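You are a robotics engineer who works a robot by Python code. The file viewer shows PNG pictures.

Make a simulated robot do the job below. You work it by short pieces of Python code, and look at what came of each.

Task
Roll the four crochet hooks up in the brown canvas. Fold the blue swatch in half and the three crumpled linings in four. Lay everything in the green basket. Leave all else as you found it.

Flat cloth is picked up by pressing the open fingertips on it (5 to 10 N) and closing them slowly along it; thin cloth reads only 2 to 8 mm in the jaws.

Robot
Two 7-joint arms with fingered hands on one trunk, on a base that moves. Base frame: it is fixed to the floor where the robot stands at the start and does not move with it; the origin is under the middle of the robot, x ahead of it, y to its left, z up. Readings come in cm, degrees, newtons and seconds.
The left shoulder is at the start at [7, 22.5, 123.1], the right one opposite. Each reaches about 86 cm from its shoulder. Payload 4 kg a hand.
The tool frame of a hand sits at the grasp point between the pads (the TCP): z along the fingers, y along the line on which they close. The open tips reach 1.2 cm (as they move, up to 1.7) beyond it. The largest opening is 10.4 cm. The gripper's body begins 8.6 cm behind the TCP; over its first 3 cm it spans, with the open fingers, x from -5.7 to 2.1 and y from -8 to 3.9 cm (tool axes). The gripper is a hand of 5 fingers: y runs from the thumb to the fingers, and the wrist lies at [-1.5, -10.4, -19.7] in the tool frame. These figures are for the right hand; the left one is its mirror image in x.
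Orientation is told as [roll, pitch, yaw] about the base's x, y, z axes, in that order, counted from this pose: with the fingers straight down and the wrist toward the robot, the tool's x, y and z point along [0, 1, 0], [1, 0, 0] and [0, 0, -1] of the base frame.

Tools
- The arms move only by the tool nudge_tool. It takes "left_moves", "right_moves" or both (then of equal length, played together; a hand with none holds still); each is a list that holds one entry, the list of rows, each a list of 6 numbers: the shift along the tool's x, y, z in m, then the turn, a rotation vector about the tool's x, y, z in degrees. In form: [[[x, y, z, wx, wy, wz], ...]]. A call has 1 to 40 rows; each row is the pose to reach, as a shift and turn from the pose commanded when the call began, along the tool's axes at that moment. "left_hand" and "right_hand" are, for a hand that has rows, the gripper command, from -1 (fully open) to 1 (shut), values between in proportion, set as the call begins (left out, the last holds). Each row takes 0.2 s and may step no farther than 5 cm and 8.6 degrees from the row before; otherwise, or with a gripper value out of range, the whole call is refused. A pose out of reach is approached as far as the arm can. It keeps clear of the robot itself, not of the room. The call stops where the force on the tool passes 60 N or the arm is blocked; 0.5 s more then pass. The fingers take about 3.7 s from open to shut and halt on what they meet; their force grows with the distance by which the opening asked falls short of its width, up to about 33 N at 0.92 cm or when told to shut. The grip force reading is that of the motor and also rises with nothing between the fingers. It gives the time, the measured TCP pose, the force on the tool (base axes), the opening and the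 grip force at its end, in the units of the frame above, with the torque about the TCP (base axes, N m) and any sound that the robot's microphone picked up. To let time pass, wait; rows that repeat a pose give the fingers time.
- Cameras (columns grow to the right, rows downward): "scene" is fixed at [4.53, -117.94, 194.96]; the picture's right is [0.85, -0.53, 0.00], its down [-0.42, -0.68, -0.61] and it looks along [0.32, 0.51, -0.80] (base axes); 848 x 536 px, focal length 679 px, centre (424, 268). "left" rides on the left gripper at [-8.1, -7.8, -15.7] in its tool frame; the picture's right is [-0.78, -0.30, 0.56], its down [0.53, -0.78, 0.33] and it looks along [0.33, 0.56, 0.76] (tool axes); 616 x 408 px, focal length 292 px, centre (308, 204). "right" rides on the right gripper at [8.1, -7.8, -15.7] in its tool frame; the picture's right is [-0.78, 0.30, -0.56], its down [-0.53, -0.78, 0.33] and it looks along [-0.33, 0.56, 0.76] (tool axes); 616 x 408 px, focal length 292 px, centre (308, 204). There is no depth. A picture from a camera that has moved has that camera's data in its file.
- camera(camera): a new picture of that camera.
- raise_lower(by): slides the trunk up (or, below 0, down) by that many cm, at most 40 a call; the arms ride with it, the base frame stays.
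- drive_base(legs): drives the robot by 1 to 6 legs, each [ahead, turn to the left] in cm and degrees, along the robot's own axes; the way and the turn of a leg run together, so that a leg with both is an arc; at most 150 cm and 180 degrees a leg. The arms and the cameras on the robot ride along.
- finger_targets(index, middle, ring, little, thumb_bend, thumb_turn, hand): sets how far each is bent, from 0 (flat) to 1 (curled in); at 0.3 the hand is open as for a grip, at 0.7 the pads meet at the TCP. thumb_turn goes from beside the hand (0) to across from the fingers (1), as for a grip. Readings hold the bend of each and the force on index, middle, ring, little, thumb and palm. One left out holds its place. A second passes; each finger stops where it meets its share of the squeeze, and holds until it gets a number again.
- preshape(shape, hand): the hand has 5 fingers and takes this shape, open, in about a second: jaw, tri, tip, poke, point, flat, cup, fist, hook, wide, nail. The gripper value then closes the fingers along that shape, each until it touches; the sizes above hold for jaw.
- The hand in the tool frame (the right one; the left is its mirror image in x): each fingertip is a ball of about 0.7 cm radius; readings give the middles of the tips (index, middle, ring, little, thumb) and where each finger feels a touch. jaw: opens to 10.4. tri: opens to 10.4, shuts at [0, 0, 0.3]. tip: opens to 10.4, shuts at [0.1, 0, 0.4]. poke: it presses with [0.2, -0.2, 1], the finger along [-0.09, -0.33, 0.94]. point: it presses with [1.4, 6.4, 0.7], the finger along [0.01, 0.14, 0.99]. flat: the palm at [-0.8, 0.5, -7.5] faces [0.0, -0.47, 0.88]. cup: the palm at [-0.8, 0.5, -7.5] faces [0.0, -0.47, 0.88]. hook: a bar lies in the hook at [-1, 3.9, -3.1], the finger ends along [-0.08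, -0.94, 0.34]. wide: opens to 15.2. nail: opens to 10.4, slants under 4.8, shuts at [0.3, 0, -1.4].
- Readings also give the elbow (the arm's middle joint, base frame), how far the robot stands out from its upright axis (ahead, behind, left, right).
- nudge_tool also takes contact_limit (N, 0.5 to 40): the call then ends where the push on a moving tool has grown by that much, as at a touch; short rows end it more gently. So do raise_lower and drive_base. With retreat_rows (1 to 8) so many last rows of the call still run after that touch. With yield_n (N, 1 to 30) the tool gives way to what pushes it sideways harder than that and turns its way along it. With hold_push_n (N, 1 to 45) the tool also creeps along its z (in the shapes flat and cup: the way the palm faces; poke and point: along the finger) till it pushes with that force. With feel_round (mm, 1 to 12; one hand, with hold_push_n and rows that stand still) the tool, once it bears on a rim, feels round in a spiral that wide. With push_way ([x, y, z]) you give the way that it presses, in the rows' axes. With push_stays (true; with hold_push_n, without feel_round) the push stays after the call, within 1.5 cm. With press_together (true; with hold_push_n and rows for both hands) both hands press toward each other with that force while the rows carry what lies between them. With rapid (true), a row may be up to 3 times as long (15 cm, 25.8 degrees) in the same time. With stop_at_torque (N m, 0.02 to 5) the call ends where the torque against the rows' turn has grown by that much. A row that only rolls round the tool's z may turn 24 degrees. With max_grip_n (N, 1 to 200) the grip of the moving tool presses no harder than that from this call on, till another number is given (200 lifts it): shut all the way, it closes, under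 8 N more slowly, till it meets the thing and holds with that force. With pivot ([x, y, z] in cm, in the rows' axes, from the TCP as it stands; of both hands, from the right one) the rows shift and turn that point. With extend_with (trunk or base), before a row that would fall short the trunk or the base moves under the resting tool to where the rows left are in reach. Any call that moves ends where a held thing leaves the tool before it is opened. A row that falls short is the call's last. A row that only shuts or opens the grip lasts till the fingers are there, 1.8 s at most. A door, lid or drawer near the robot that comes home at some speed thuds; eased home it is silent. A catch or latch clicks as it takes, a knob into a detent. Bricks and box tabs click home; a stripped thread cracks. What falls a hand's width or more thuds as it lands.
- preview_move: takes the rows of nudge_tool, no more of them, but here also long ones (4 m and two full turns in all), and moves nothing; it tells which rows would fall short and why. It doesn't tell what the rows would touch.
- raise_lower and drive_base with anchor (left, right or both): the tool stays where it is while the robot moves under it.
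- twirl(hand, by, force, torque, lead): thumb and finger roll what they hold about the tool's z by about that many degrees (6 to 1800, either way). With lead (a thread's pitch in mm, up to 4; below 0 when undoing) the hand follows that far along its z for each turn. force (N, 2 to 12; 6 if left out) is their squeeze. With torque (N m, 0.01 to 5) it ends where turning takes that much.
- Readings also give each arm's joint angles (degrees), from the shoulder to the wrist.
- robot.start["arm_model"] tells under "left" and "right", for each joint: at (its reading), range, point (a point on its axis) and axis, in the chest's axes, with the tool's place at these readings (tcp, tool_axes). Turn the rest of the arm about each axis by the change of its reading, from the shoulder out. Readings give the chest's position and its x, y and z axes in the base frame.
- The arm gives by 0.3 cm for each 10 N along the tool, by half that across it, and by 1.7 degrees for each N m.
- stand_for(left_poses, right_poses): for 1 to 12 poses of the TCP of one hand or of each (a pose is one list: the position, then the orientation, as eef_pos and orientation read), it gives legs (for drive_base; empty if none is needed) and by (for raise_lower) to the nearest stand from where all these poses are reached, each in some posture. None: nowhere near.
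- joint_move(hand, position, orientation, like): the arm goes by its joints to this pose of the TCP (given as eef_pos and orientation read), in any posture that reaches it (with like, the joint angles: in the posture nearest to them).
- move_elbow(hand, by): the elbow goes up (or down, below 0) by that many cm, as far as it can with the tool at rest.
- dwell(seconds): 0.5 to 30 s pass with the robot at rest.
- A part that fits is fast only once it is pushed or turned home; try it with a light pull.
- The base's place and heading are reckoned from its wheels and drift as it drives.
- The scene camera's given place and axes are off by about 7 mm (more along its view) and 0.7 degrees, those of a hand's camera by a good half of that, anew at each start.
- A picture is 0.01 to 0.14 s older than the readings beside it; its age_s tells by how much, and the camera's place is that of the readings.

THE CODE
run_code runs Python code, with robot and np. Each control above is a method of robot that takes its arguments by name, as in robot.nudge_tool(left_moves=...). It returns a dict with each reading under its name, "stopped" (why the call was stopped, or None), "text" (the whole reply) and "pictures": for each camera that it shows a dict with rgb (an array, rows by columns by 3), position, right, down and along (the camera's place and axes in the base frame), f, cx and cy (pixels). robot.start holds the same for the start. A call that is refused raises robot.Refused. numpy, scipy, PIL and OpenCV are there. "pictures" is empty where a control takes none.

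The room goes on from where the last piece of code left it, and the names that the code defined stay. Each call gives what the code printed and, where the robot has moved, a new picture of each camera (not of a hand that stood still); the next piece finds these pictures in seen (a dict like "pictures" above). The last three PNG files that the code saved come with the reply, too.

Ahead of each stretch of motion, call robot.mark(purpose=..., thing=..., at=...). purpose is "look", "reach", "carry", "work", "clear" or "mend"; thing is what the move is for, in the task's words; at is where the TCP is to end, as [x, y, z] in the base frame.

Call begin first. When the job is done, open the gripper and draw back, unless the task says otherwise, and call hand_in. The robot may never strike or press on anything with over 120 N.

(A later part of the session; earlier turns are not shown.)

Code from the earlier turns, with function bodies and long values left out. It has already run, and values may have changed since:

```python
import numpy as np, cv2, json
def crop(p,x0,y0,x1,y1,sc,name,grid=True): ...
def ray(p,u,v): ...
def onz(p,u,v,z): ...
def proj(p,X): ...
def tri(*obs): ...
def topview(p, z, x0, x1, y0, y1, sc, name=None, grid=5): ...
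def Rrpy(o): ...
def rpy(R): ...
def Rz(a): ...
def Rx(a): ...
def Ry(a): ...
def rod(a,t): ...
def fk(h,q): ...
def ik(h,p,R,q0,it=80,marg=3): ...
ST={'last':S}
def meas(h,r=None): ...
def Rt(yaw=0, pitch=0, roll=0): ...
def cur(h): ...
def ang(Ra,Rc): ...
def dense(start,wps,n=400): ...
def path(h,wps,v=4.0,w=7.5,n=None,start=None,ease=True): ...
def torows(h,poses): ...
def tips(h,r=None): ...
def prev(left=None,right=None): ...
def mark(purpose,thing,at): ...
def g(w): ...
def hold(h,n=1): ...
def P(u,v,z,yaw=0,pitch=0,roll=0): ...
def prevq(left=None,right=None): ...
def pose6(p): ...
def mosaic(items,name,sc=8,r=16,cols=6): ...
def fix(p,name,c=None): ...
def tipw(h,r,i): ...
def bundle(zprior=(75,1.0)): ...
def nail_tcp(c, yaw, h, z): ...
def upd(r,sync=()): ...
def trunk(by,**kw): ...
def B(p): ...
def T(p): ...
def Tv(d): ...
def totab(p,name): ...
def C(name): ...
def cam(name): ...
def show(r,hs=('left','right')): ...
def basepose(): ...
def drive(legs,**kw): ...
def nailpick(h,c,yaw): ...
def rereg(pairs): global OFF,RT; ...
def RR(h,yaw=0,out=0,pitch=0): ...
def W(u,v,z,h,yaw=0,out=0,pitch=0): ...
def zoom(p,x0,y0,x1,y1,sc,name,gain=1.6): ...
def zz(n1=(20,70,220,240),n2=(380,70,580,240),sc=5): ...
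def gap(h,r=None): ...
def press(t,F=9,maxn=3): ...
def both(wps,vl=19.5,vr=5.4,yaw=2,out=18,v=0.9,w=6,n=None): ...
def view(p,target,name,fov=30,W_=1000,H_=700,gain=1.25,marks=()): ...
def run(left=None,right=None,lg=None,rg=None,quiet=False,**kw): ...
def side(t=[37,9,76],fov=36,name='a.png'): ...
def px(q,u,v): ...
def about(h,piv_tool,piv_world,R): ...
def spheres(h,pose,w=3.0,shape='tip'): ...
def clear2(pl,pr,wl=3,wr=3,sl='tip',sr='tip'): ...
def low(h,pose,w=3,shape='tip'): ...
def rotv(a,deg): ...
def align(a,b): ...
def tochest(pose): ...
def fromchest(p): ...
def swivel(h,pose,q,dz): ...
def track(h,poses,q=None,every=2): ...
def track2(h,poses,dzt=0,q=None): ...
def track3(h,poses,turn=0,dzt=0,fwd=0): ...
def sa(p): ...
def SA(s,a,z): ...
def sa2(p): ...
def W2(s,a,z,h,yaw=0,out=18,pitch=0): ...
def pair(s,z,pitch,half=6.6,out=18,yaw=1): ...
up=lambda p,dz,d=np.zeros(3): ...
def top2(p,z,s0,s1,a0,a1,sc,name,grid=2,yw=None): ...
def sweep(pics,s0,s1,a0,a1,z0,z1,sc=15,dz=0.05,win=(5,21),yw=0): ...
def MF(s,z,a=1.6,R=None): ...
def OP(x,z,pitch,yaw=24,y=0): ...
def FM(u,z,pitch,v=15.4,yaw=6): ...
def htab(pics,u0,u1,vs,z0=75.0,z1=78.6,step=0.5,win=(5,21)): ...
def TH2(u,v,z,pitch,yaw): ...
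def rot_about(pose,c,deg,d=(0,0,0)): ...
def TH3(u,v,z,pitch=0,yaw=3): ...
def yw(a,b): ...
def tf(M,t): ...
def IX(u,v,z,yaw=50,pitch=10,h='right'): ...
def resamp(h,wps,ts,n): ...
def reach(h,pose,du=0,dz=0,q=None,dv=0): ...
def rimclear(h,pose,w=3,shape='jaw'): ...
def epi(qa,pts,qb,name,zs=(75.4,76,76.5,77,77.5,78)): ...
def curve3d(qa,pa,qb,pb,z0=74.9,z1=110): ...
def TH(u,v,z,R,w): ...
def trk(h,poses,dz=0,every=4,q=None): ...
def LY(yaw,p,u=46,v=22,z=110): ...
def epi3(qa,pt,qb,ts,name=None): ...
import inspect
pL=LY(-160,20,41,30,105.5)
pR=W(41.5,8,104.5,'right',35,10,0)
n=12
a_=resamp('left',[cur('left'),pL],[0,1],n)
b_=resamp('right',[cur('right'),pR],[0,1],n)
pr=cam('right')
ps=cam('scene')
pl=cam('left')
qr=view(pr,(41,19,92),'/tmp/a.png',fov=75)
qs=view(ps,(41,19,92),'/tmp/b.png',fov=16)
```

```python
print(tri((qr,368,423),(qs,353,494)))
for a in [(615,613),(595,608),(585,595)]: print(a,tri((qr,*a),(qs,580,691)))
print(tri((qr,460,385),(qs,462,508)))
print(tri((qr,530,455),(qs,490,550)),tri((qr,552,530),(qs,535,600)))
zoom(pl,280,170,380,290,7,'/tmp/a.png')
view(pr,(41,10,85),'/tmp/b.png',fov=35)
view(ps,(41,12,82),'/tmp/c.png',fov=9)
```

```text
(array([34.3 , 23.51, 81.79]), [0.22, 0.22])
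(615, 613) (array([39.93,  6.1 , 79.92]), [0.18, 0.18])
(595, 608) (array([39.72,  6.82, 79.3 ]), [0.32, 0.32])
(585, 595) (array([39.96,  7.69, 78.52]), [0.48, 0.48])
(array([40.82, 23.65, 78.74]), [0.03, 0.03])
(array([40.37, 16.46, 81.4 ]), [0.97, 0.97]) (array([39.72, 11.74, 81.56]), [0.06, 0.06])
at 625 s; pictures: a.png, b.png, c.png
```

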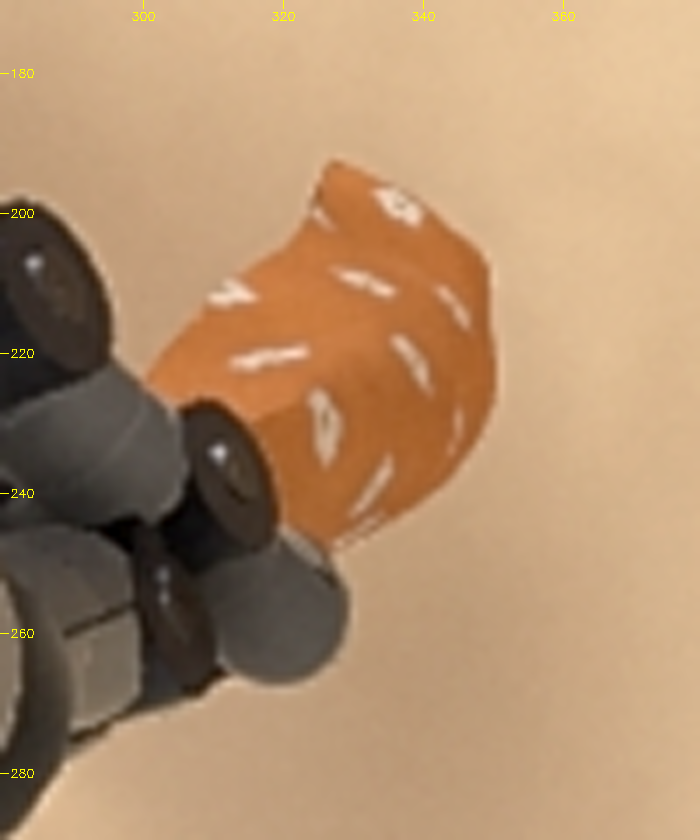

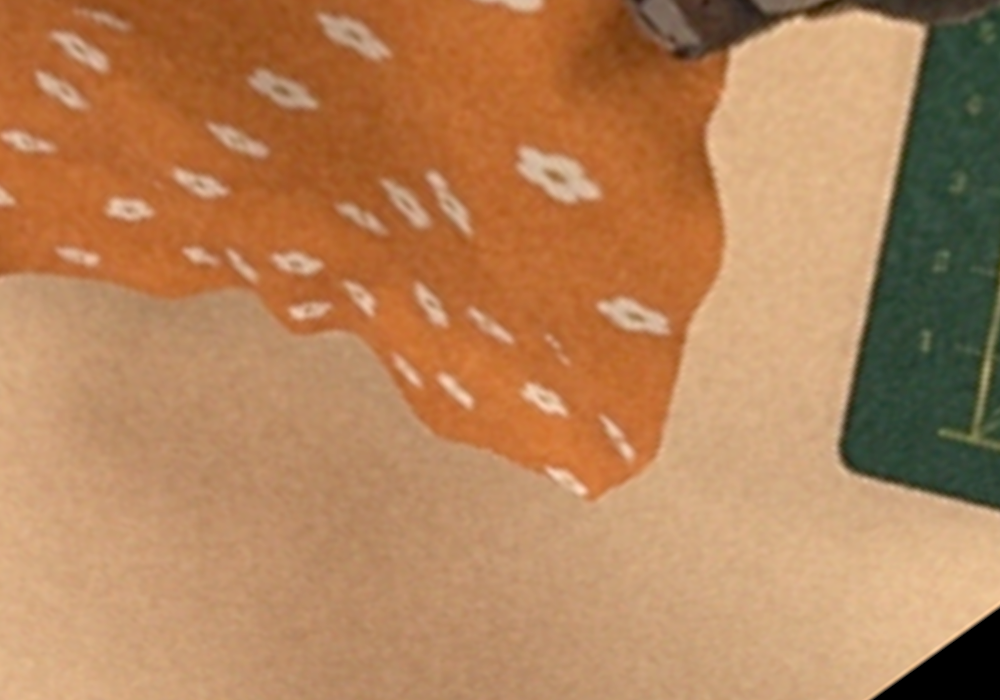

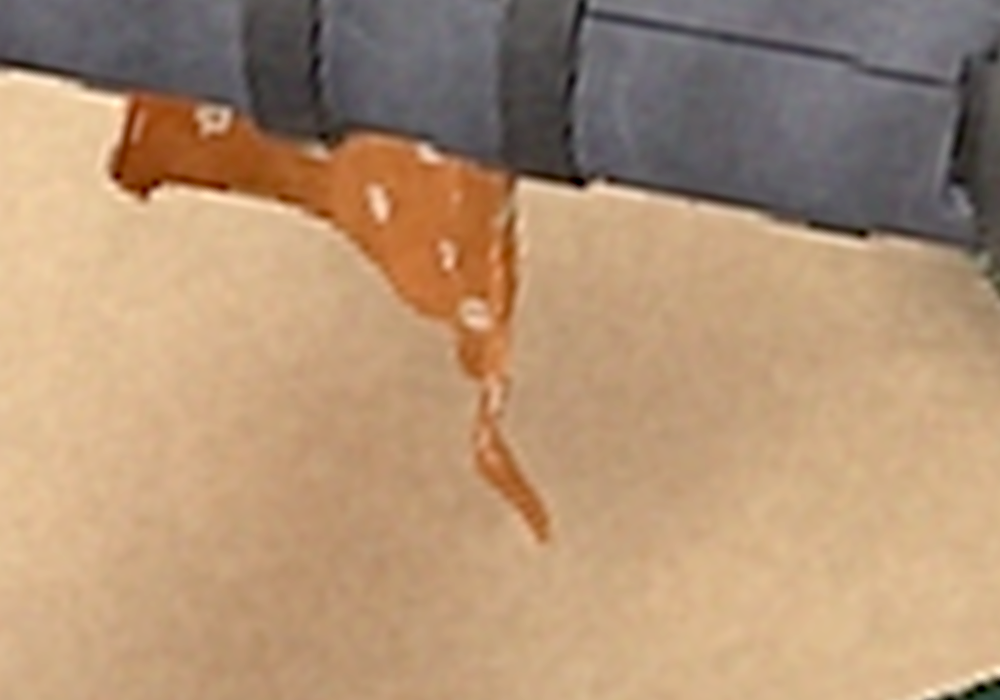

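```python
print([l for l in ST['last']['text'].split('\n') if 'trunk' in l])
for yaw,p in [(-160,14),(-160,5),(-150,5),(-150,-5),(-170,5)]:
    for u in (51,53,55):
        ps_=LY(yaw,p,u,30.5,77.3);print(yaw,p,u,rimclear('left',ps_,3),low('left',ps_,3,'jaw'),reach('left',ps_)[:2])
for yi,o,p in [(35,10,25),(25,10,25),(25,5,25)]:
    for pos in [(26,8,104),(26,8,100),(52,8,77.3)]:
        ps_=W(*pos,'right',yi,o,p);print(yi,o,p,pos,reach('right',ps_),rimclear('right',ps_,3),low('right',ps_,3,'jaw'))
print(reach('left',LY(-160,10,26,30,104)))
```

```text
['trunk travel left (down, up): [-75.4, 18.6]']
-160 14 51 4.7 75.58 ([62, 27, -91, 64, 92, -80, -126], 0.0)
-160 14 53 2.9 75.58 ([63, 24, -90, 57, 93, -81, -130], 0.0)
-160 14 55 1.2 75.58 ([63, 20, -90, 49, 93, -83, -134], 0.0)
-160 5 51 3.8 75.91 ([62, 22, -90, 51, 99, -88, -135], 0.0)
-160 5 53 1.9 75.91 ([63, 17, -89, 41, 100, -90, -140], 0.0)
-160 5 55 0.2 75.91 ([64, 11, -89, 28, 100, -92, -147], 0.0)
-150 5 51 4.1 75.91 ([61, 24, -88, 53, 102, -84, -127], 0.0)
-150 5 53 2.2 75.91 ([62, 20, -88, 44, 102, -86, -132], 0.0)
-150 5 55 0.5 75.91 ([63, 14, -87, 31, 102, -89, -138], 0.0)
-150 -5 51 3.3 75.86 ([61, 16, -88, 32, 108, -95, -139], 0.0)
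-150 -5 53 1.3 75.86 ([62, 4, -88, 7, 107, -99, -151], 0.2)
-150 -5 55 -0.5 75.86 ([64, -1, -88, 5, 107, -99, -156], 1.4)
-170 5 51 3.6 75.91 ([63, 20, -92, 50, 97, -90, -143], 0.0)
-170 5 53 1.8 75.91 ([63, 15, -91, 40, 97, -92, -148], 0.0)
-170 5 55 0.1 75.91 ([64, 9, -91, 26, 97, -94, -155], 0.0)
35 10 25 (26, 8, 104) ([66, 41, -71, 141, 78, -79, 71], 1.7, [31.0, -43.0, -10.0]) 34.2 100.43
35 10 25 (26, 8, 100) ([63, 43, -78, 141, 69, -74, 70], 1.3, [30.0, -44.0, -11.0]) 31.7 96.43
35 10 25 (52, 8, 77.3) ([64, 24, -100, 68, 96, -41, 12], 0.0, [35.0, -34.0, -14.0]) 1.3 73.73
25 10 25 (26, 8, 104) ([62, 34, -66, 141, 75, -92, 83], 2.3, [32.0, -40.0, -12.0]) 34.7 100.61
25 10 25 (26, 8, 100) ([57, 37, -72, 141, 66, -87, 80], 1.9, [30.0, -41.0, -14.0]) 32.3 96.61
25 10 25 (52, 8, 77.3) ([65, 24, -101, 73, 83, -42, 33], 0.0, [35.0, -34.0, -13.0]) 1.4 73.91
25 5 25 (26, 8, 104) ([67, 31, -70, 141, 75, -95, 85], 2.1, [34.0, -38.0, -11.0]) 34.9 100.92
25 5 25 (26, 8, 100) ([61, 34, -75, 141, 65, -92, 82], 1.8, [32.0, -39.0, -13.0]) 32.4 96.92
25 5 25 (52, 8, 77.3) ([66, 23, -102, 74, 77, -44, 37], 0.0, [35.0, -34.0, -13.0]) 1.4 74.22
([80, 58, -80, 139, 114, -90, -80], 0.0, [26.0, 49.0, -3.0])
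at 625 s; pictures: none, as the robot has not moved
```

```python
for yi,o,p in [(35,0,30),(35,0,35),(45,0,30),(35,5,35),(45,5,25)]:
    for pos in [(27,8,104),(27,8,100)]:
        ps_=W(*pos,'right',yi,o,p);print(yi,o,p,pos,reach('right',ps_))
for yi,o,p in [(20,0,0),(20,0,5),(20,0,10),(10,0,10),(20,-5,10),(30,-5,10)]:
    ps_=W(53,8,77.3,'right',yi,o,p);print(yi,o,p,reach('right',ps_),rimclear('right',ps_,3),low('right',ps_,3,'jaw'))
```

```text
35 0 30 (27, 8, 104) ([86, 38, -88, 141, 81, -73, 76], 0.1, [34.0, -41.0, -2.0])
35 0 30 (27, 8, 100) ([82, 39, -94, 141, 72, -70, 76], 0.0, [34.0, -41.0, -4.0])
35 0 35 (27, 8, 104) ([87, 39, -90, 138, 87, -70, 72], 0.0, [34.0, -42.0, -1.0])
35 0 35 (27, 8, 100) ([82, 39, -94, 137, 78, -68, 72], 0.0, [34.0, -42.0, -4.0])
45 0 30 (27, 8, 104) ([87, 42, -91, 140, 84, -65, 63], 0.0, [33.0, -43.0, -1.0])
45 0 30 (27, 8, 100) ([82, 42, -95, 139, 75, -63, 62], 0.0, [33.0, -43.0, -4.0])
35 5 35 (27, 8, 104) ([85, 43, -90, 138, 88, -66, 71], 0.0, [33.0, -43.0, -2.0])
35 5 35 (27, 8, 100) ([80, 42, -94, 137, 80, -64, 70], 0.0, [32.0, -43.0, -4.0])
45 5 25 (27, 8, 104) ([79, 44, -84, 141, 81, -67, 62], 0.6, [32.0, -44.0, -4.0])
45 5 25 (27, 8, 100) ([78, 44, -93, 141, 72, -61, 63], 0.2, [31.0, -44.0, -5.0])
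20 0 0 ([60, 27, -102, 91, 21, -51, 77], 0.0, [33.0, -35.0, -16.0]) 1.6 76.05
20 0 5 ([62, 26, -102, 89, 30, -50, 72], 0.0, [34.0, -35.0, -15.0]) 1.3 75.8
20 0 10 ([64, 25, -103, 86, 40, -48, 66], 0.0, [34.0, -34.0, -14.0]) 1.0 75.5
10 0 10 ([63, 23, -102, 86, 36, -56, 77], 0.0, [35.0, -33.0, -15.0]) 1.2 75.6
20 -5 10 ([64, 23, -104, 86, 38, -53, 67], 0.0, [35.0, -33.0, -14.0]) 1.0 75.73
30 -5 10 ([65, 24, -105, 85, 42, -45, 56], 0.0, [35.0, -34.0, -13.0]) 1.2 75.77
at 625 s; pictures: none, as the robot has not moved
```

```python
Lw=[cur('left'),LY(-160,14,30,30.3,104.5),LY(-160,12,28.3,30.3,100.5),LY(-160,10,35,30.3,93.5),LY(-160,8,44,30.3,85)]
Rw=[cur('right'),W(30,8,103.8,'right',36,3,26),W(28.3,8,100,'right',36,0,30),W(35,8,93.3,'right',30,0,22),W(44,8,85,'right',24,0,12)]
ts=[0,11,16,25,37]
a_=resamp('left',Lw,ts,26);b_=resamp('right',Rw,ts,26)
print(min(clear2(x,y,0,0,'jaw','jaw')[0] for x,y in zip(a_,b_)),max(np.linalg.norm(x[0]-y[0]) for x,y in zip(a_,b_)))
trk('right',b_);trk('left',a_)
mark('work','orange lining',Rw[-1][0])
r=run(left=a_,right=b_)
```

```text
13.5 22.310210886241215
0 [ 86  45 -90 135  60 -63  66] err 0.0 elb(chest) [ 32. -45.  -2.] wr [ 34. -14.  -2.]
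4 [ 87  44 -90 139  68 -67  70] err 0.0 elb(chest) [ 32. -44.  -1.] wr [ 31. -13.  -1.]
8 [ 87  41 -90 139  79 -69  71] err 0.0 elb(chest) [ 33. -43.  -1.] wr [ 31. -12.  -1.]
12 [ 81  39 -97 138  68 -68  74] err 0.0 elb(chest) [ 34. -42.  -4.] wr [ 30. -11.  -7.]
16 [  77   37 -101  128   57  -66   73] err 0.0 elb(chest) [ 34. -41.  -6.] wr [ 34. -10. -11.]
20 [  73   35 -103  120   47  -63   73] err 0.0 elb(chest) [ 34. -40.  -8.] wr [ 36. -10. -16.]
24 [  71   33 -104  113   41  -60   74] err 0.0 elb(chest) [ 34. -39. -10.] wr [ 38. -10. -19.]
25 [  70   33 -104  112   40  -60   74] err 0.0 elb(chest) [ 34. -39. -10.] wr [ 38.  -9. -20.]
0 [ 85  48 -80 118 107 -97 -90] err 0.0 elb(chest) [30. 46. -2.] wr [43. 18.  2.]
4 [ 84  53 -80 128 110 -95 -85] err 0.0 elb(chest) [28. 48. -2.] wr [39. 18.  1.]
8 [ 82  56 -80 135 112 -92 -82] err 0.0 elb(chest) [27. 49. -3.] wr [35. 19.  0.]
12 [ 74  57 -86 133 103 -88 -86] err 0.0 elb(chest) [26. 49. -5.] wr [35. 19. -6.]
16 [ 71  51 -88 117 100 -87 -97] err 0.0 elb(chest) [28. 47. -7.] wr [ 42.  19. -11.]
20 [  68   45  -89  102   99  -86 -106] err 0.0 elb(chest) [30. 44. -9.] wr [ 47.  19. -16.]
24 [  66   40  -90   90   99  -86 -113] err 0.0 elb(chest) [ 31.  42. -11.] wr [ 51.  19. -19.]
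25 [  66   39  -90   88   99  -86 -114] err 0.0 elb(chest) [ 32.  42. -11.] wr [ 51.  19. -20.]
t 630.7 stopped: None chest z 125.85
  left uvz [43.88 30.33 85.01] rpy [ 1.000e-01  7.900e+00 -1.597e+02] F [-0.2 -0.3  1.5] w 0.0 gf 19.9 ff [0.0, 0.1, 0.0, 0.0, 0.0, 0.0]
    idx [44.07 31.14 84.99] thb [43.8  29.85 84.89] mid [43.5 28.9 84.2] q [65, 39, -89, 88, 98, -86, -114] elb [ 31.  53. 115.]
  right uvz [44.03  8.05 84.98] rpy [ 5.  11.2 24.4] F [0.4 1.9 0.8] w 0.0 gf 19.9 ff [0.0, 0.0, 0.0, 0.0, 0.1, 0.0]
    idx [44.15  8.88 84.46] thb [43.86  8.04 84.69] mid [44.6  7.1 84.4] q [70, 32, -104, 112, 40, -60, 74] elb [ 36. -27. 116.]
  | stops so far: 1
at 631 s; pictures: scene, right, left
```

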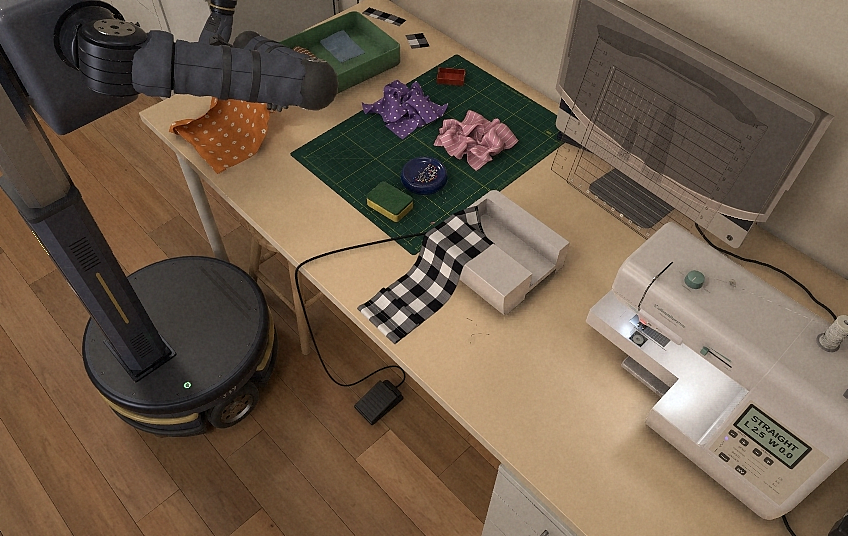

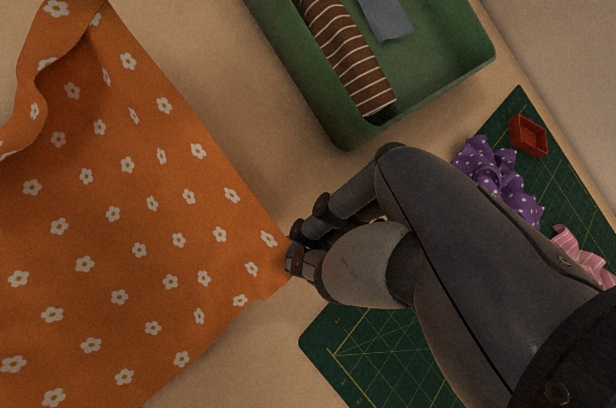

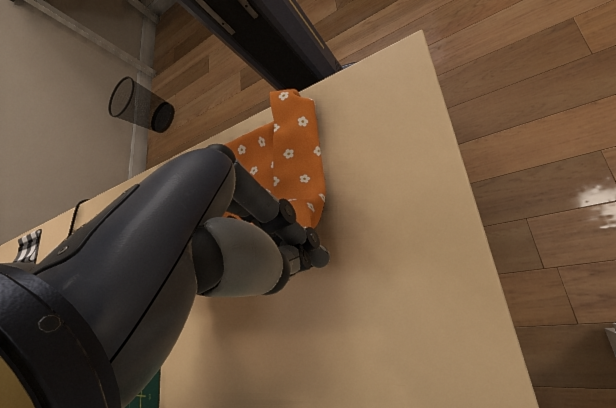

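```python
pr=cam('right');ps=cam('scene');pl=cam('left')
qs=view(ps,(35,19,78),'/tmp/a.png',fov=14)
ql=view(pl,(32,27,77),'/tmp/b.png',fov=45)
topview(ps,75.1,18,60,-2,42,20,'/tmp/c.png')
```

```text
at 631 s; pictures: a.png, b.png, c.png
```

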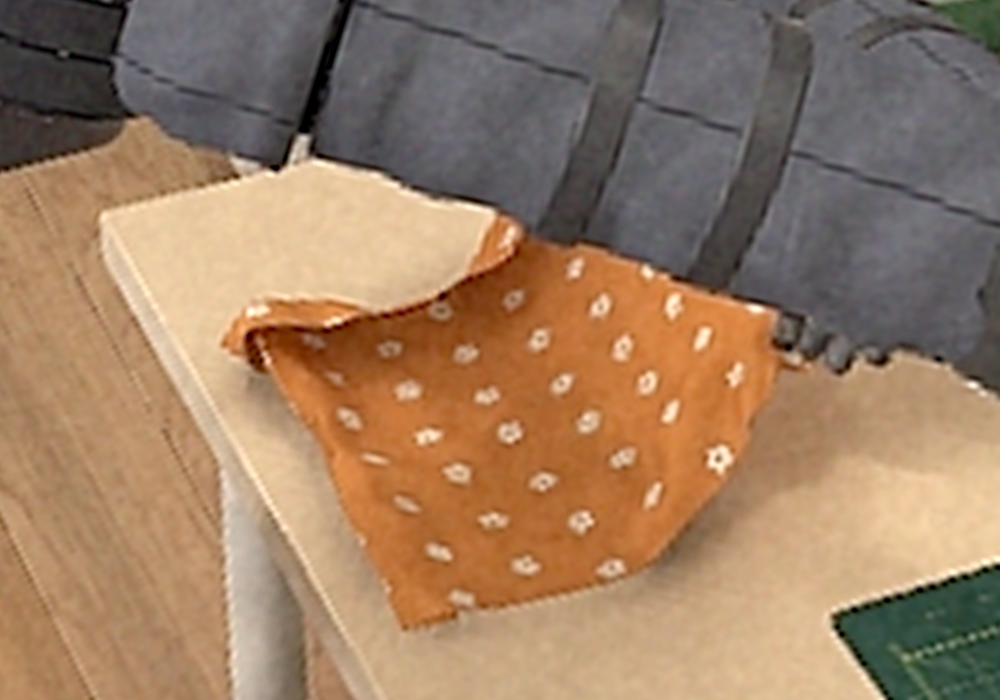

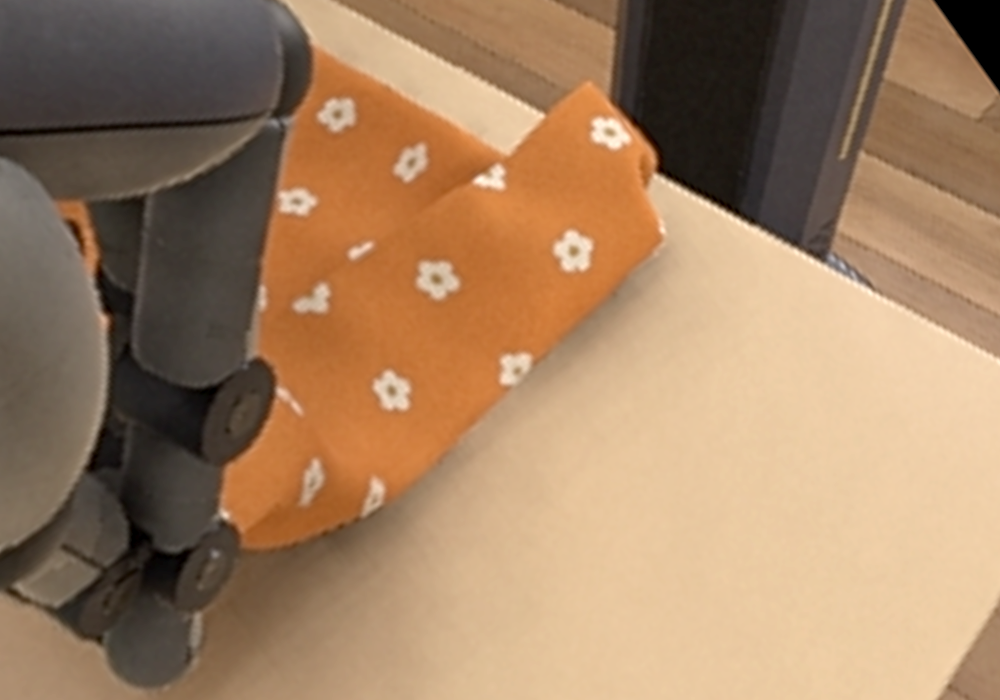

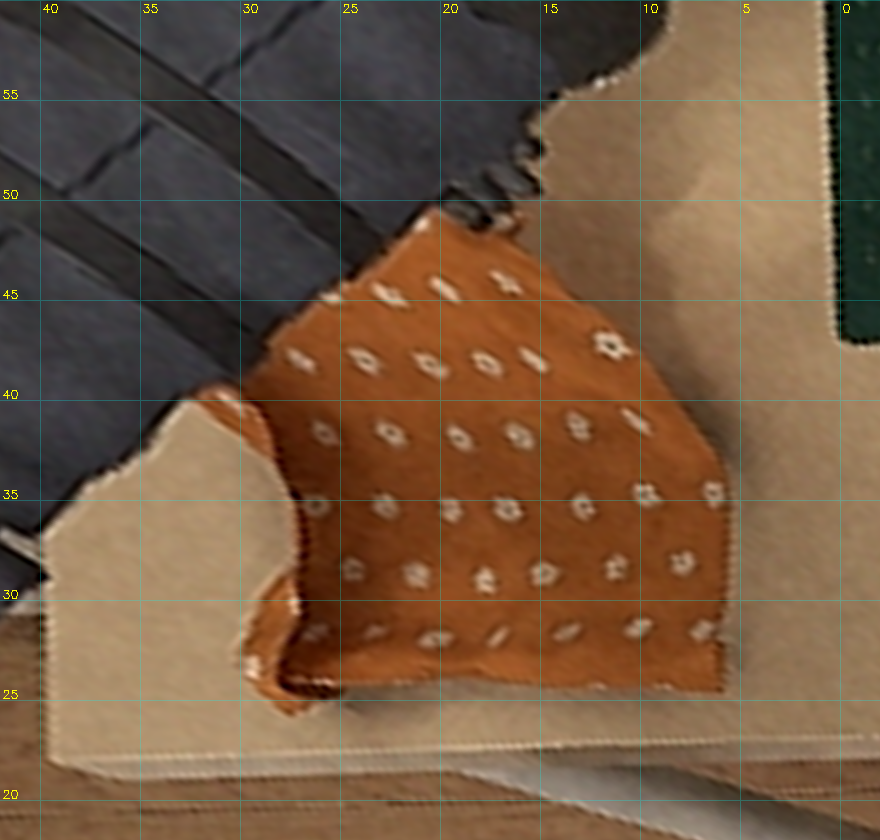

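```python
Lw=[cur('left'),LY(-160,8,49,30.6,80),LY(-160,6,52,30.8,77.3)]
Rw=[cur('right'),W(49,8,80,'right',20,0,8),W(52,8,77.0,'right',18,0,4)]
ts=[0,7,11]
a_=resamp('left',Lw,ts,8);b_=resamp('right',Rw,ts,8)
print(rimclear('left',Lw[-1],3),rimclear('right',Rw[-1],3),low('left',Lw[-1],0,'jaw'),low('right',Rw[-1],0,'jaw'))
mark('work','orange lining',Rw[-1][0])
r=run(left=a_,right=b_)
```

```text
3.0 2.3 76.03 75.66
t 632.7 stopped: None chest z 125.88
  left uvz [51.93 30.82 77.29] rpy [   0.     5.9 -159.7] F [ 0.8 -3.9  0.6] w 0.0 gf 19.4 ff [0.0, 0.0, 0.0, 0.0, 0.0, 0.0]
    idx [52.11 31.63 77.26] thb [51.84 30.34 77.17] mid [51.5 29.4 76.5] q [62, 21, -90, 48, 99, -88, -137] elb [ 35.  44. 111.]
  right uvz [51.94  8.13 76.97] rpy [ 1.2  4.2 18. ] F [-1.5  2.6 -0.2] w 0.0 gf 20.1 ff [0.0, 0.0, 0.1, 0.1, 0.0, 0.1]
    idx [52.22  8.93 76.47] thb [51.81  8.13 76.66] mid [52.5  7.1 76.5] q [62, 25, -105, 90, 27, -52, 78] elb [ 36. -23. 111.]
  | stops so far: 1
at 633 s; pictures: scene, right, left
```

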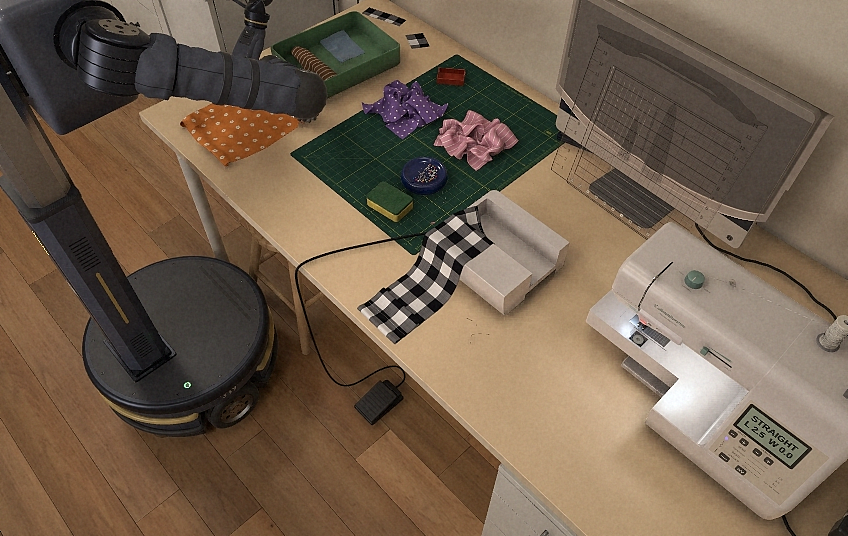

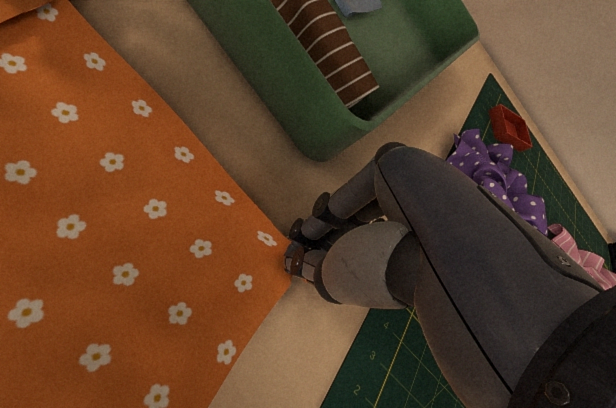

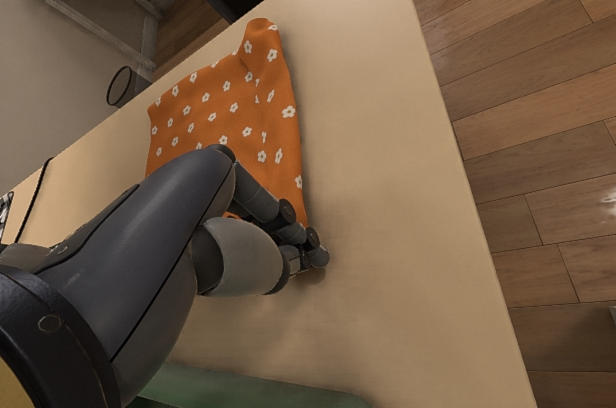

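```python
mark('clear','orange lining',[50,31.5,88])
c0=cur('left')
r=run(left=[c0]*3+[up(c0,0.3)]*2,lg=g(4.5),quiet=True)
r=run(left=path('left',[LY(-158,8,52,31.3,80.5),LY(-135,12,50,32,88)],v=3,w=7))
```

```text
t 636.3 stopped: None chest z 125.93
  left uvz [49.9  31.95 88.07] rpy [-1.000e-01  1.210e+01 -1.349e+02] F [ 1.1 -0.2  0. ] w 4.55 gf 0.1 ff [0.1, 0.1, 0.0, 0.0, 0.0, 0.1]
    idx [47.5  30.43 87.06] thb [51.99 33.98 88.4 ] mid [48.7 29.2 87. ] q [68, 40, -85, 82, 100, -81, -98] elb [ 31.  54. 116.]
  | stops so far: 1
at 636 s; pictures: scene, left
```

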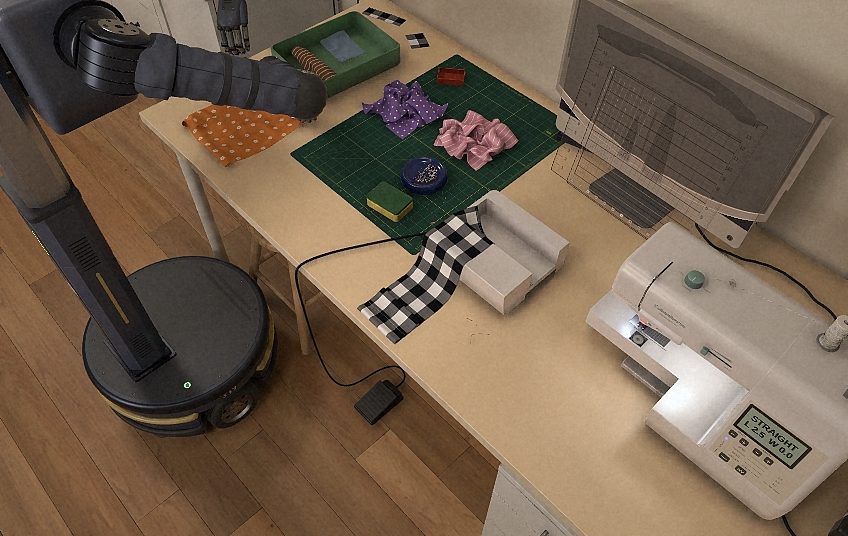

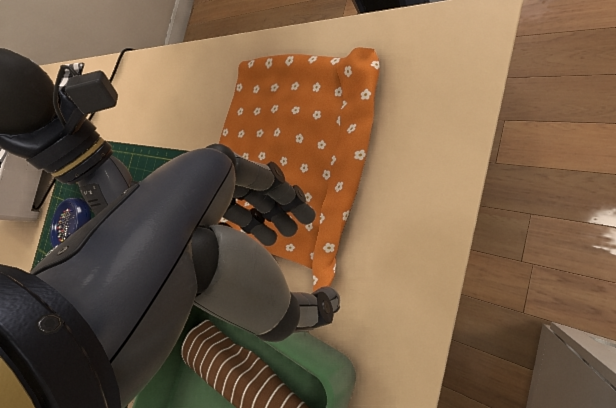

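```python
pr=cam('right');ps=cam('scene');pl=cam('left')
topview(pl,75.3,20,62,0,42,22,'/tmp/a.png')
ql=view(pl,(41,28,76),'/tmp/b.png',fov=60)
qs=view(ps,(35,24,76),'/tmp/c.png',fov=10)
```

```text
at 636 s; pictures: a.png, b.png, c.png
```

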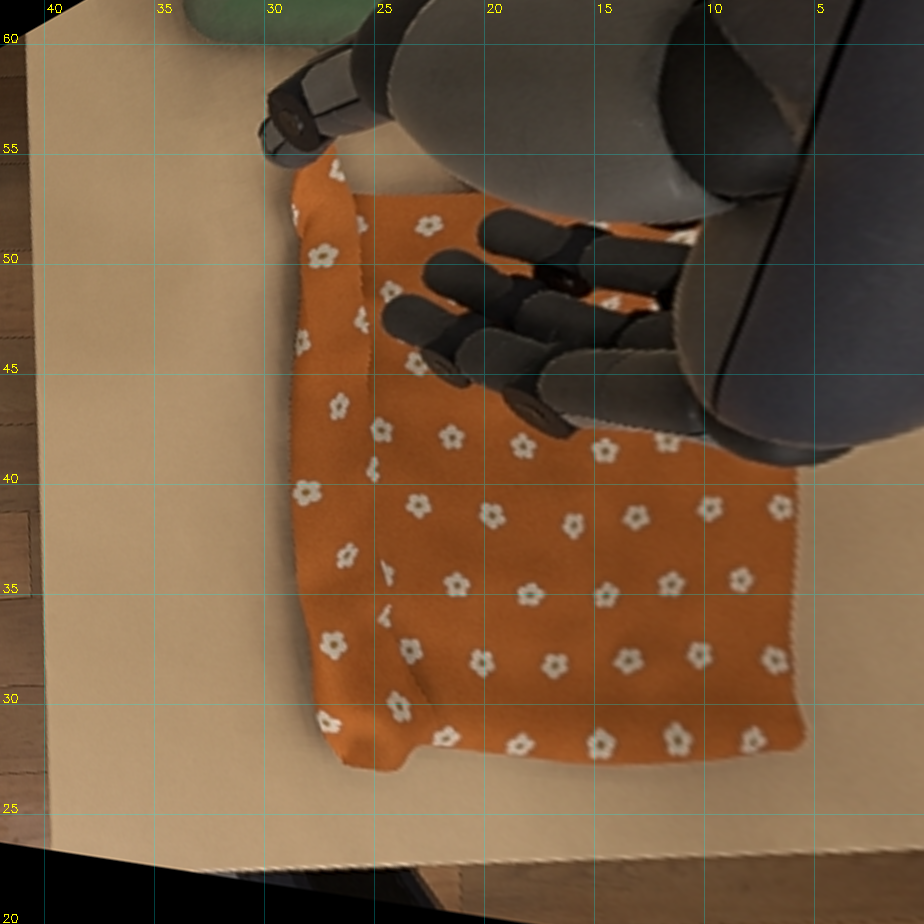

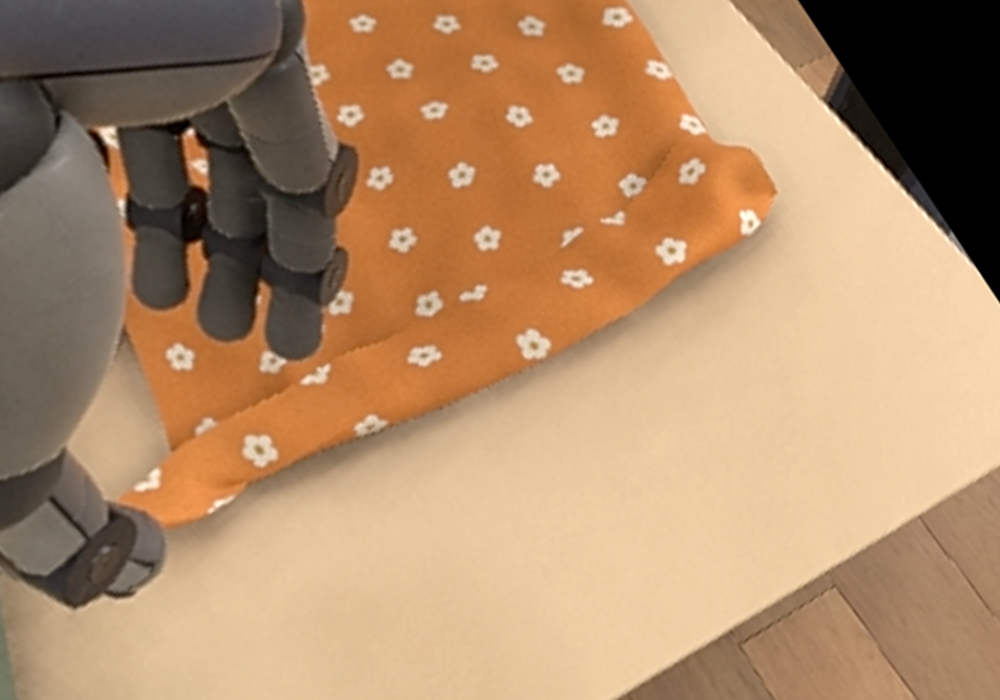

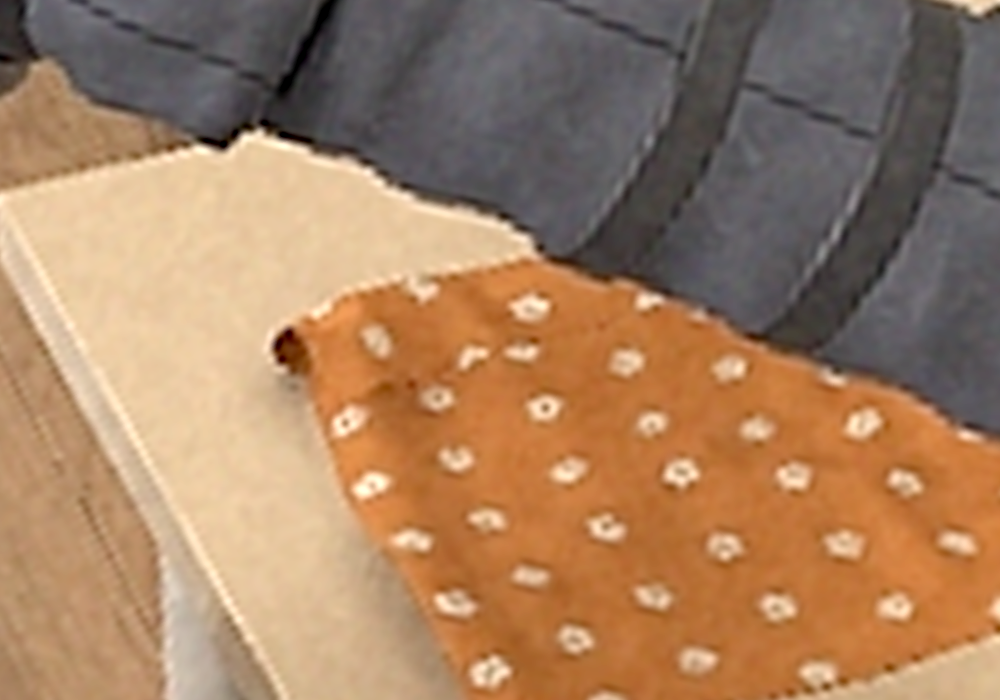

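```python
ft=np.array(ST['last']['left_fingertips']);print(ft)
Rs=Rt(-90,22)
def at_tip(Rm,tipw,k=0,ft=None): return (np.array(tipw,float)-Rm@ft[k],Rm)
p1=at_tip(Rs,(30.3,20.5,78.5),0,ft);p2=at_tip(Rs,(30.3,21.5,76.1),0,ft);p3=at_tip(Rs,(30.3,31,76.1),0,ft);p4=at_tip(Rs,(30.5,34.5,78.5),0,ft)
print((p2[0]+ft@Rs.T).round(2))
w_=path('left',[LY(-110,18,38,26,85),p1,p2],v=3.5,w=7)
trk('left',w_);print(min(clear2(x,cur('right'),4.5,0,'jaw','jaw')[0] for x in w_))
print(reach('left',p4))
```

```text
[[-0.63  2.92  0.41]
 [ 1.05  2.96  0.41]
 [ 2.76  2.97  0.03]
 [ 4.31  3.21 -1.21]
 [ 0.05 -2.92  0.29]]
[[30.3  21.5  76.1 ]
 [31.98 21.46 76.09]
 [33.69 21.31 76.43]
 [35.24 20.62 77.49]
 [30.98 26.87 78.4 ]]
0 [ 68  41 -85  85  99 -80 -95] err 0.0 elb(chest) [ 31.  43. -10.] wr [ 54.  23. -16.]
4 [ 62  46 -91 112  78 -65 -48] err 0.0 elb(chest) [ 28.  45. -12.] wr [ 41.  17. -19.]
8 [ 50  43 -96 118  50 -61 -11] err 0.0 elb(chest) [ 26.  44. -17.] wr [ 32.  14. -25.]
9 [ 49  43 -97 117  50 -60 -12] err 0.0 elb(chest) [ 26.  44. -17.] wr [ 32.  15. -26.]
2.9
([51, 66, -94, 120, 62, -53, -33], 0.0, [19.0, 52.0, -10.0])
at 636 s; pictures: none, as the robot has not moved
```

```python
mark('reach','orange lining',p2[0])
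r=run(left=w_,quiet=True)
mark('work','orange lining',p4[0])
w2=path('left',[p3,p4,up(p4,4)],v=1.3,w=7)
r=run(left=w2,contact_limit=8)
```

```text
t 646.5 stopped: None chest z 125.89
  left uvz [31.04 36.96 84.02] rpy [ -0.1  22.1 -89.9] F [ 0.9  0.4 -1. ] w 4.55 gf 0.2 ff [0.0, 0.0, 0.0, 0.1, 0.0, 0.0]
    idx [30.41 34.41 82.54] thb [31.08 39.78 84.85] mid [32.1 34.4 82.5] q [56, 69, -93, 126, 66, -57, -32] elb [ 17.  64. 118.]
  | stops so far: 1
at 647 s; pictures: scene, left
```

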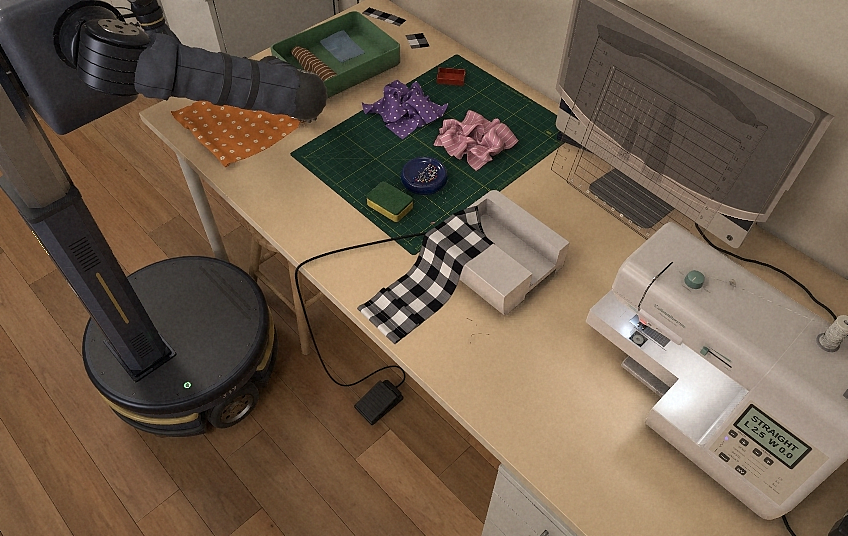

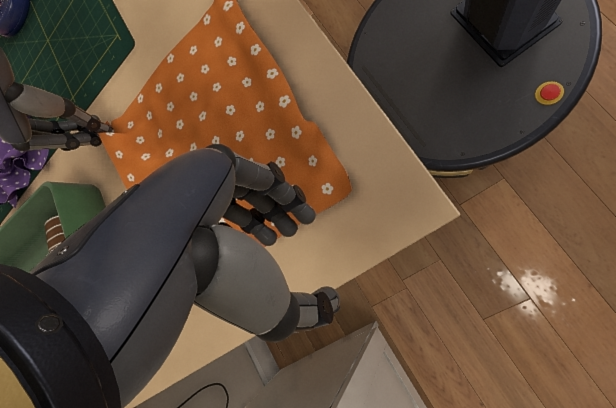

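```python
pr=cam('right');ps=cam('scene');pl=cam('left')
topview(pl,75.1,20,62,0,42,20,'/tmp/a.png')
topview(ps,75.1,20,62,0,42,20,'/tmp/b.png')
topview(pr,75.1,20,62,0,42,20,'/tmp/c.png')
```

```text
at 647 s; pictures: a.png, b.png, c.png
```

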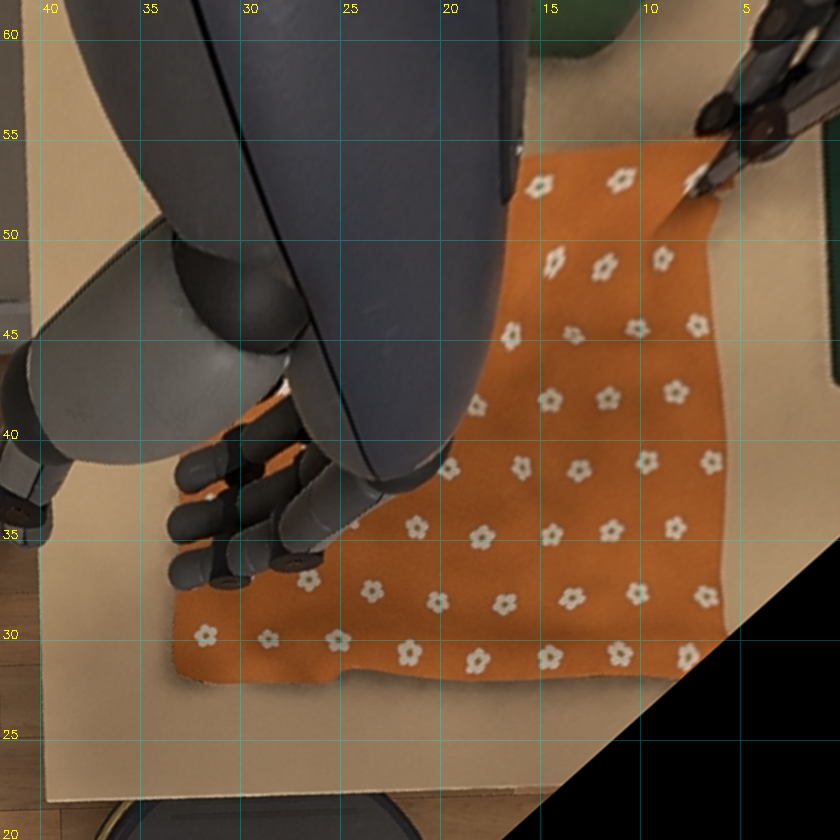

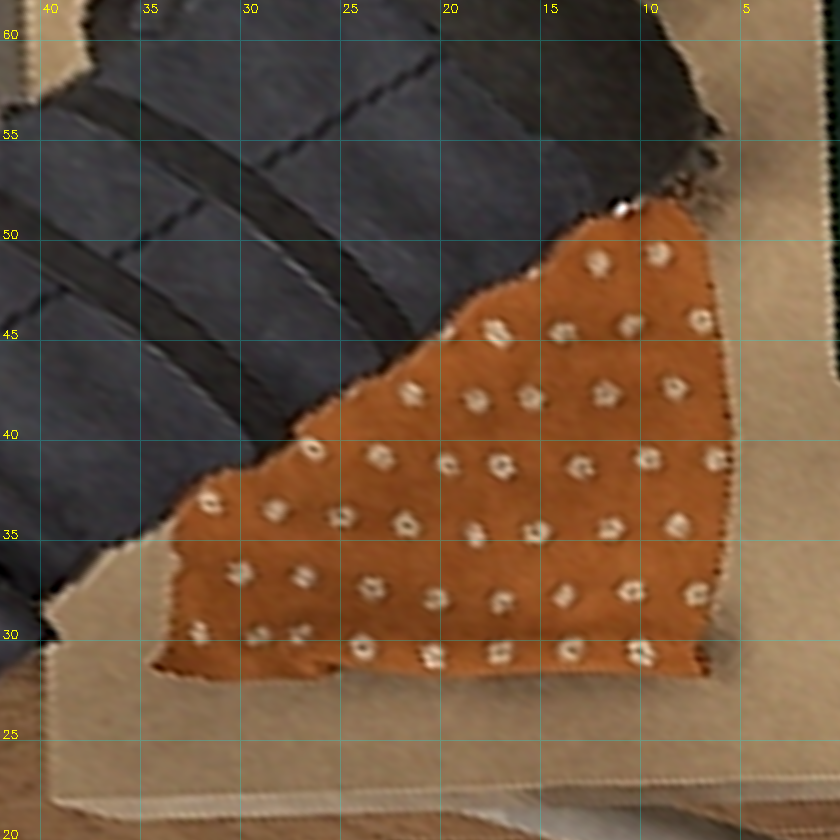

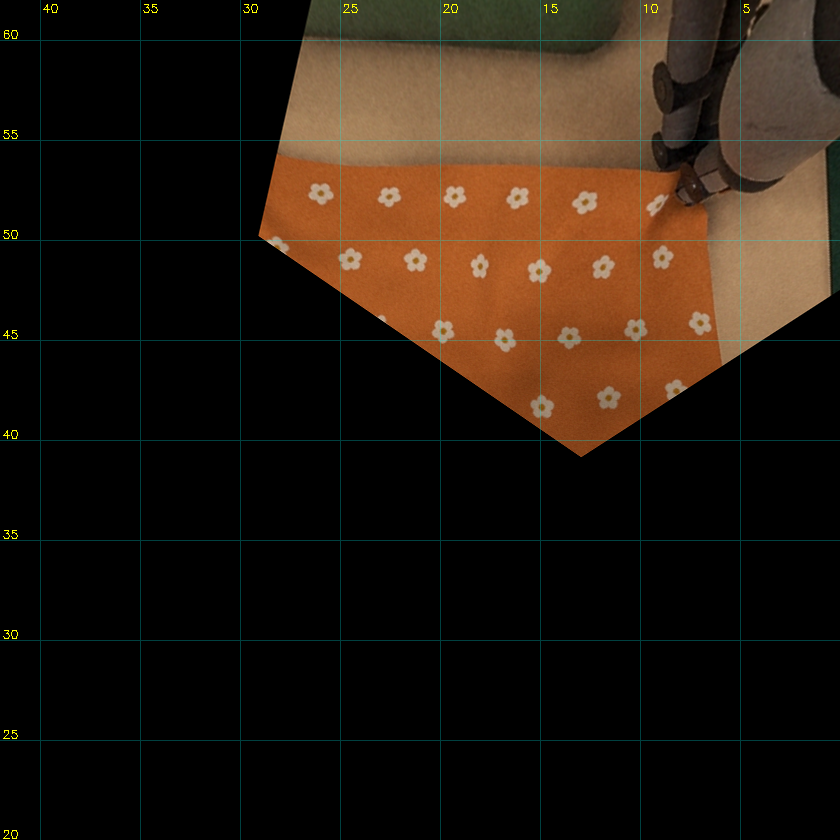

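```python
hR=W(41.3,8.6,82,'right',8,2,0);hL=W(41.3,30.4,82,'left',8,2,0)
print(clear2(hL,hR,3.4,3.4,'jaw','jaw'),low('right',up(hR,-5.7),3.4,'jaw'))
c0=cur('right')
b_=[c0]*3+path('right',[W(52.3,7.8,80,'right',16,0,4),W(47,8.2,83,'right',12,1,2),hR],v=2.5,w=7)
a_=path('left',[LY(-50,10,37,34,85),hL],v=3.5,w=7.8)
n=max(len(a_),len(b_));print(len(a_),len(b_))
b_=[c0]*3+path('right',[W(52.3,7.8,80,'right',16,0,4),W(47,8.2,83,'right',12,1,2),hR],n=n-3)
print(min(clear2(x,y,3.4,3.4,'jaw','jaw')[0] for x,y in zip(a_,b_)))
trk('left',a_);trk('right',b_)
```

```text
(2.3, [32.0, 24.0, 99.0]) 74.95
13 12
2.3
0 [ 55  69 -93 126  66 -56 -31] err 0.0 elb(chest) [18. 53. -8.] wr [ 33.  28. -20.]
4 [ 53  70 -88 124  60 -47  -3] err 0.0 elb(chest) [18. 53. -8.] wr [ 34.  29. -19.]
8 [ 43  66 -81 125  33 -47  42] err 0.0 elb(chest) [ 18.  52. -11.] wr [ 33.  26. -21.]
12 [ 33  58 -76 123  11 -59  71] err 0.0 elb(chest) [ 18.  49. -16.] wr [ 31.  22. -24.]
0 [  62   26 -105   91   26  -52   78] err 0.0 elb(chest) [ 34. -35. -15.] wr [ 43.  -9. -29.]
4 [  64   26 -104   93   28  -54   78] err 0.0 elb(chest) [ 34. -35. -14.] wr [ 43.  -9. -27.]
8 [  63   29 -103  109   22  -69   89] err 0.0 elb(chest) [ 33. -37. -14.] wr [ 37.  -8. -23.]
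12 [  57   29 -105  116   12  -79   98] err 0.0 elb(chest) [ 32. -37. -16.] wr [ 30.  -7. -24.]
at 647 s; pictures: none, as the robot has not moved
```

```python
mark('reach','orange lining',hR[0])
r=run(left=a_,right=b_,lg=g(3.4),rg=g(3.4))
pr=cam('right');ps=cam('scene');pl=cam('left')
topview(pl,75.1,20,62,0,42,20,'/tmp/a.png')
topview(ps,75.1,20,62,0,42,20,'/tmp/b.png')
topview(pr,75.1,20,62,0,42,20,'/tmp/c.png')
```

```text
t 649.6 stopped: None chest z 125.93
  left uvz [41.3  30.31 81.99] rpy [-2.2  0.  -7.7] F [0.8 1.5 1.2] w 3.37 gf 0.0 ff [0.0, 0.0, 0.0, 0.0, 0.0, 0.0]
    idx [43.55 29.36 81.56] thb [38.82 30.68 81.62] mid [43.8 31.  81.6] q [34, 58, -77, 123, 11, -58, 72] elb [ 17.  60. 110.]
  right uvz [41.29  8.62 82.  ] rpy [2. 0. 8.] F [1.2 0.3 0.3] w 3.41 gf 0.0 ff [0.1, 0.1, 0.0, 0.0, 0.0, 0.0]
    idx [43.62  9.59 81.55] thb [38.81  8.29 81.73] mid [43.8  7.9 81.6] q [58, 28, -106, 116, 12, -79, 99] elb [ 34. -25. 110.]
  | stops so far: 1
at 650 s; pictures: scene, right, left, a.png, b.png, c.png
```

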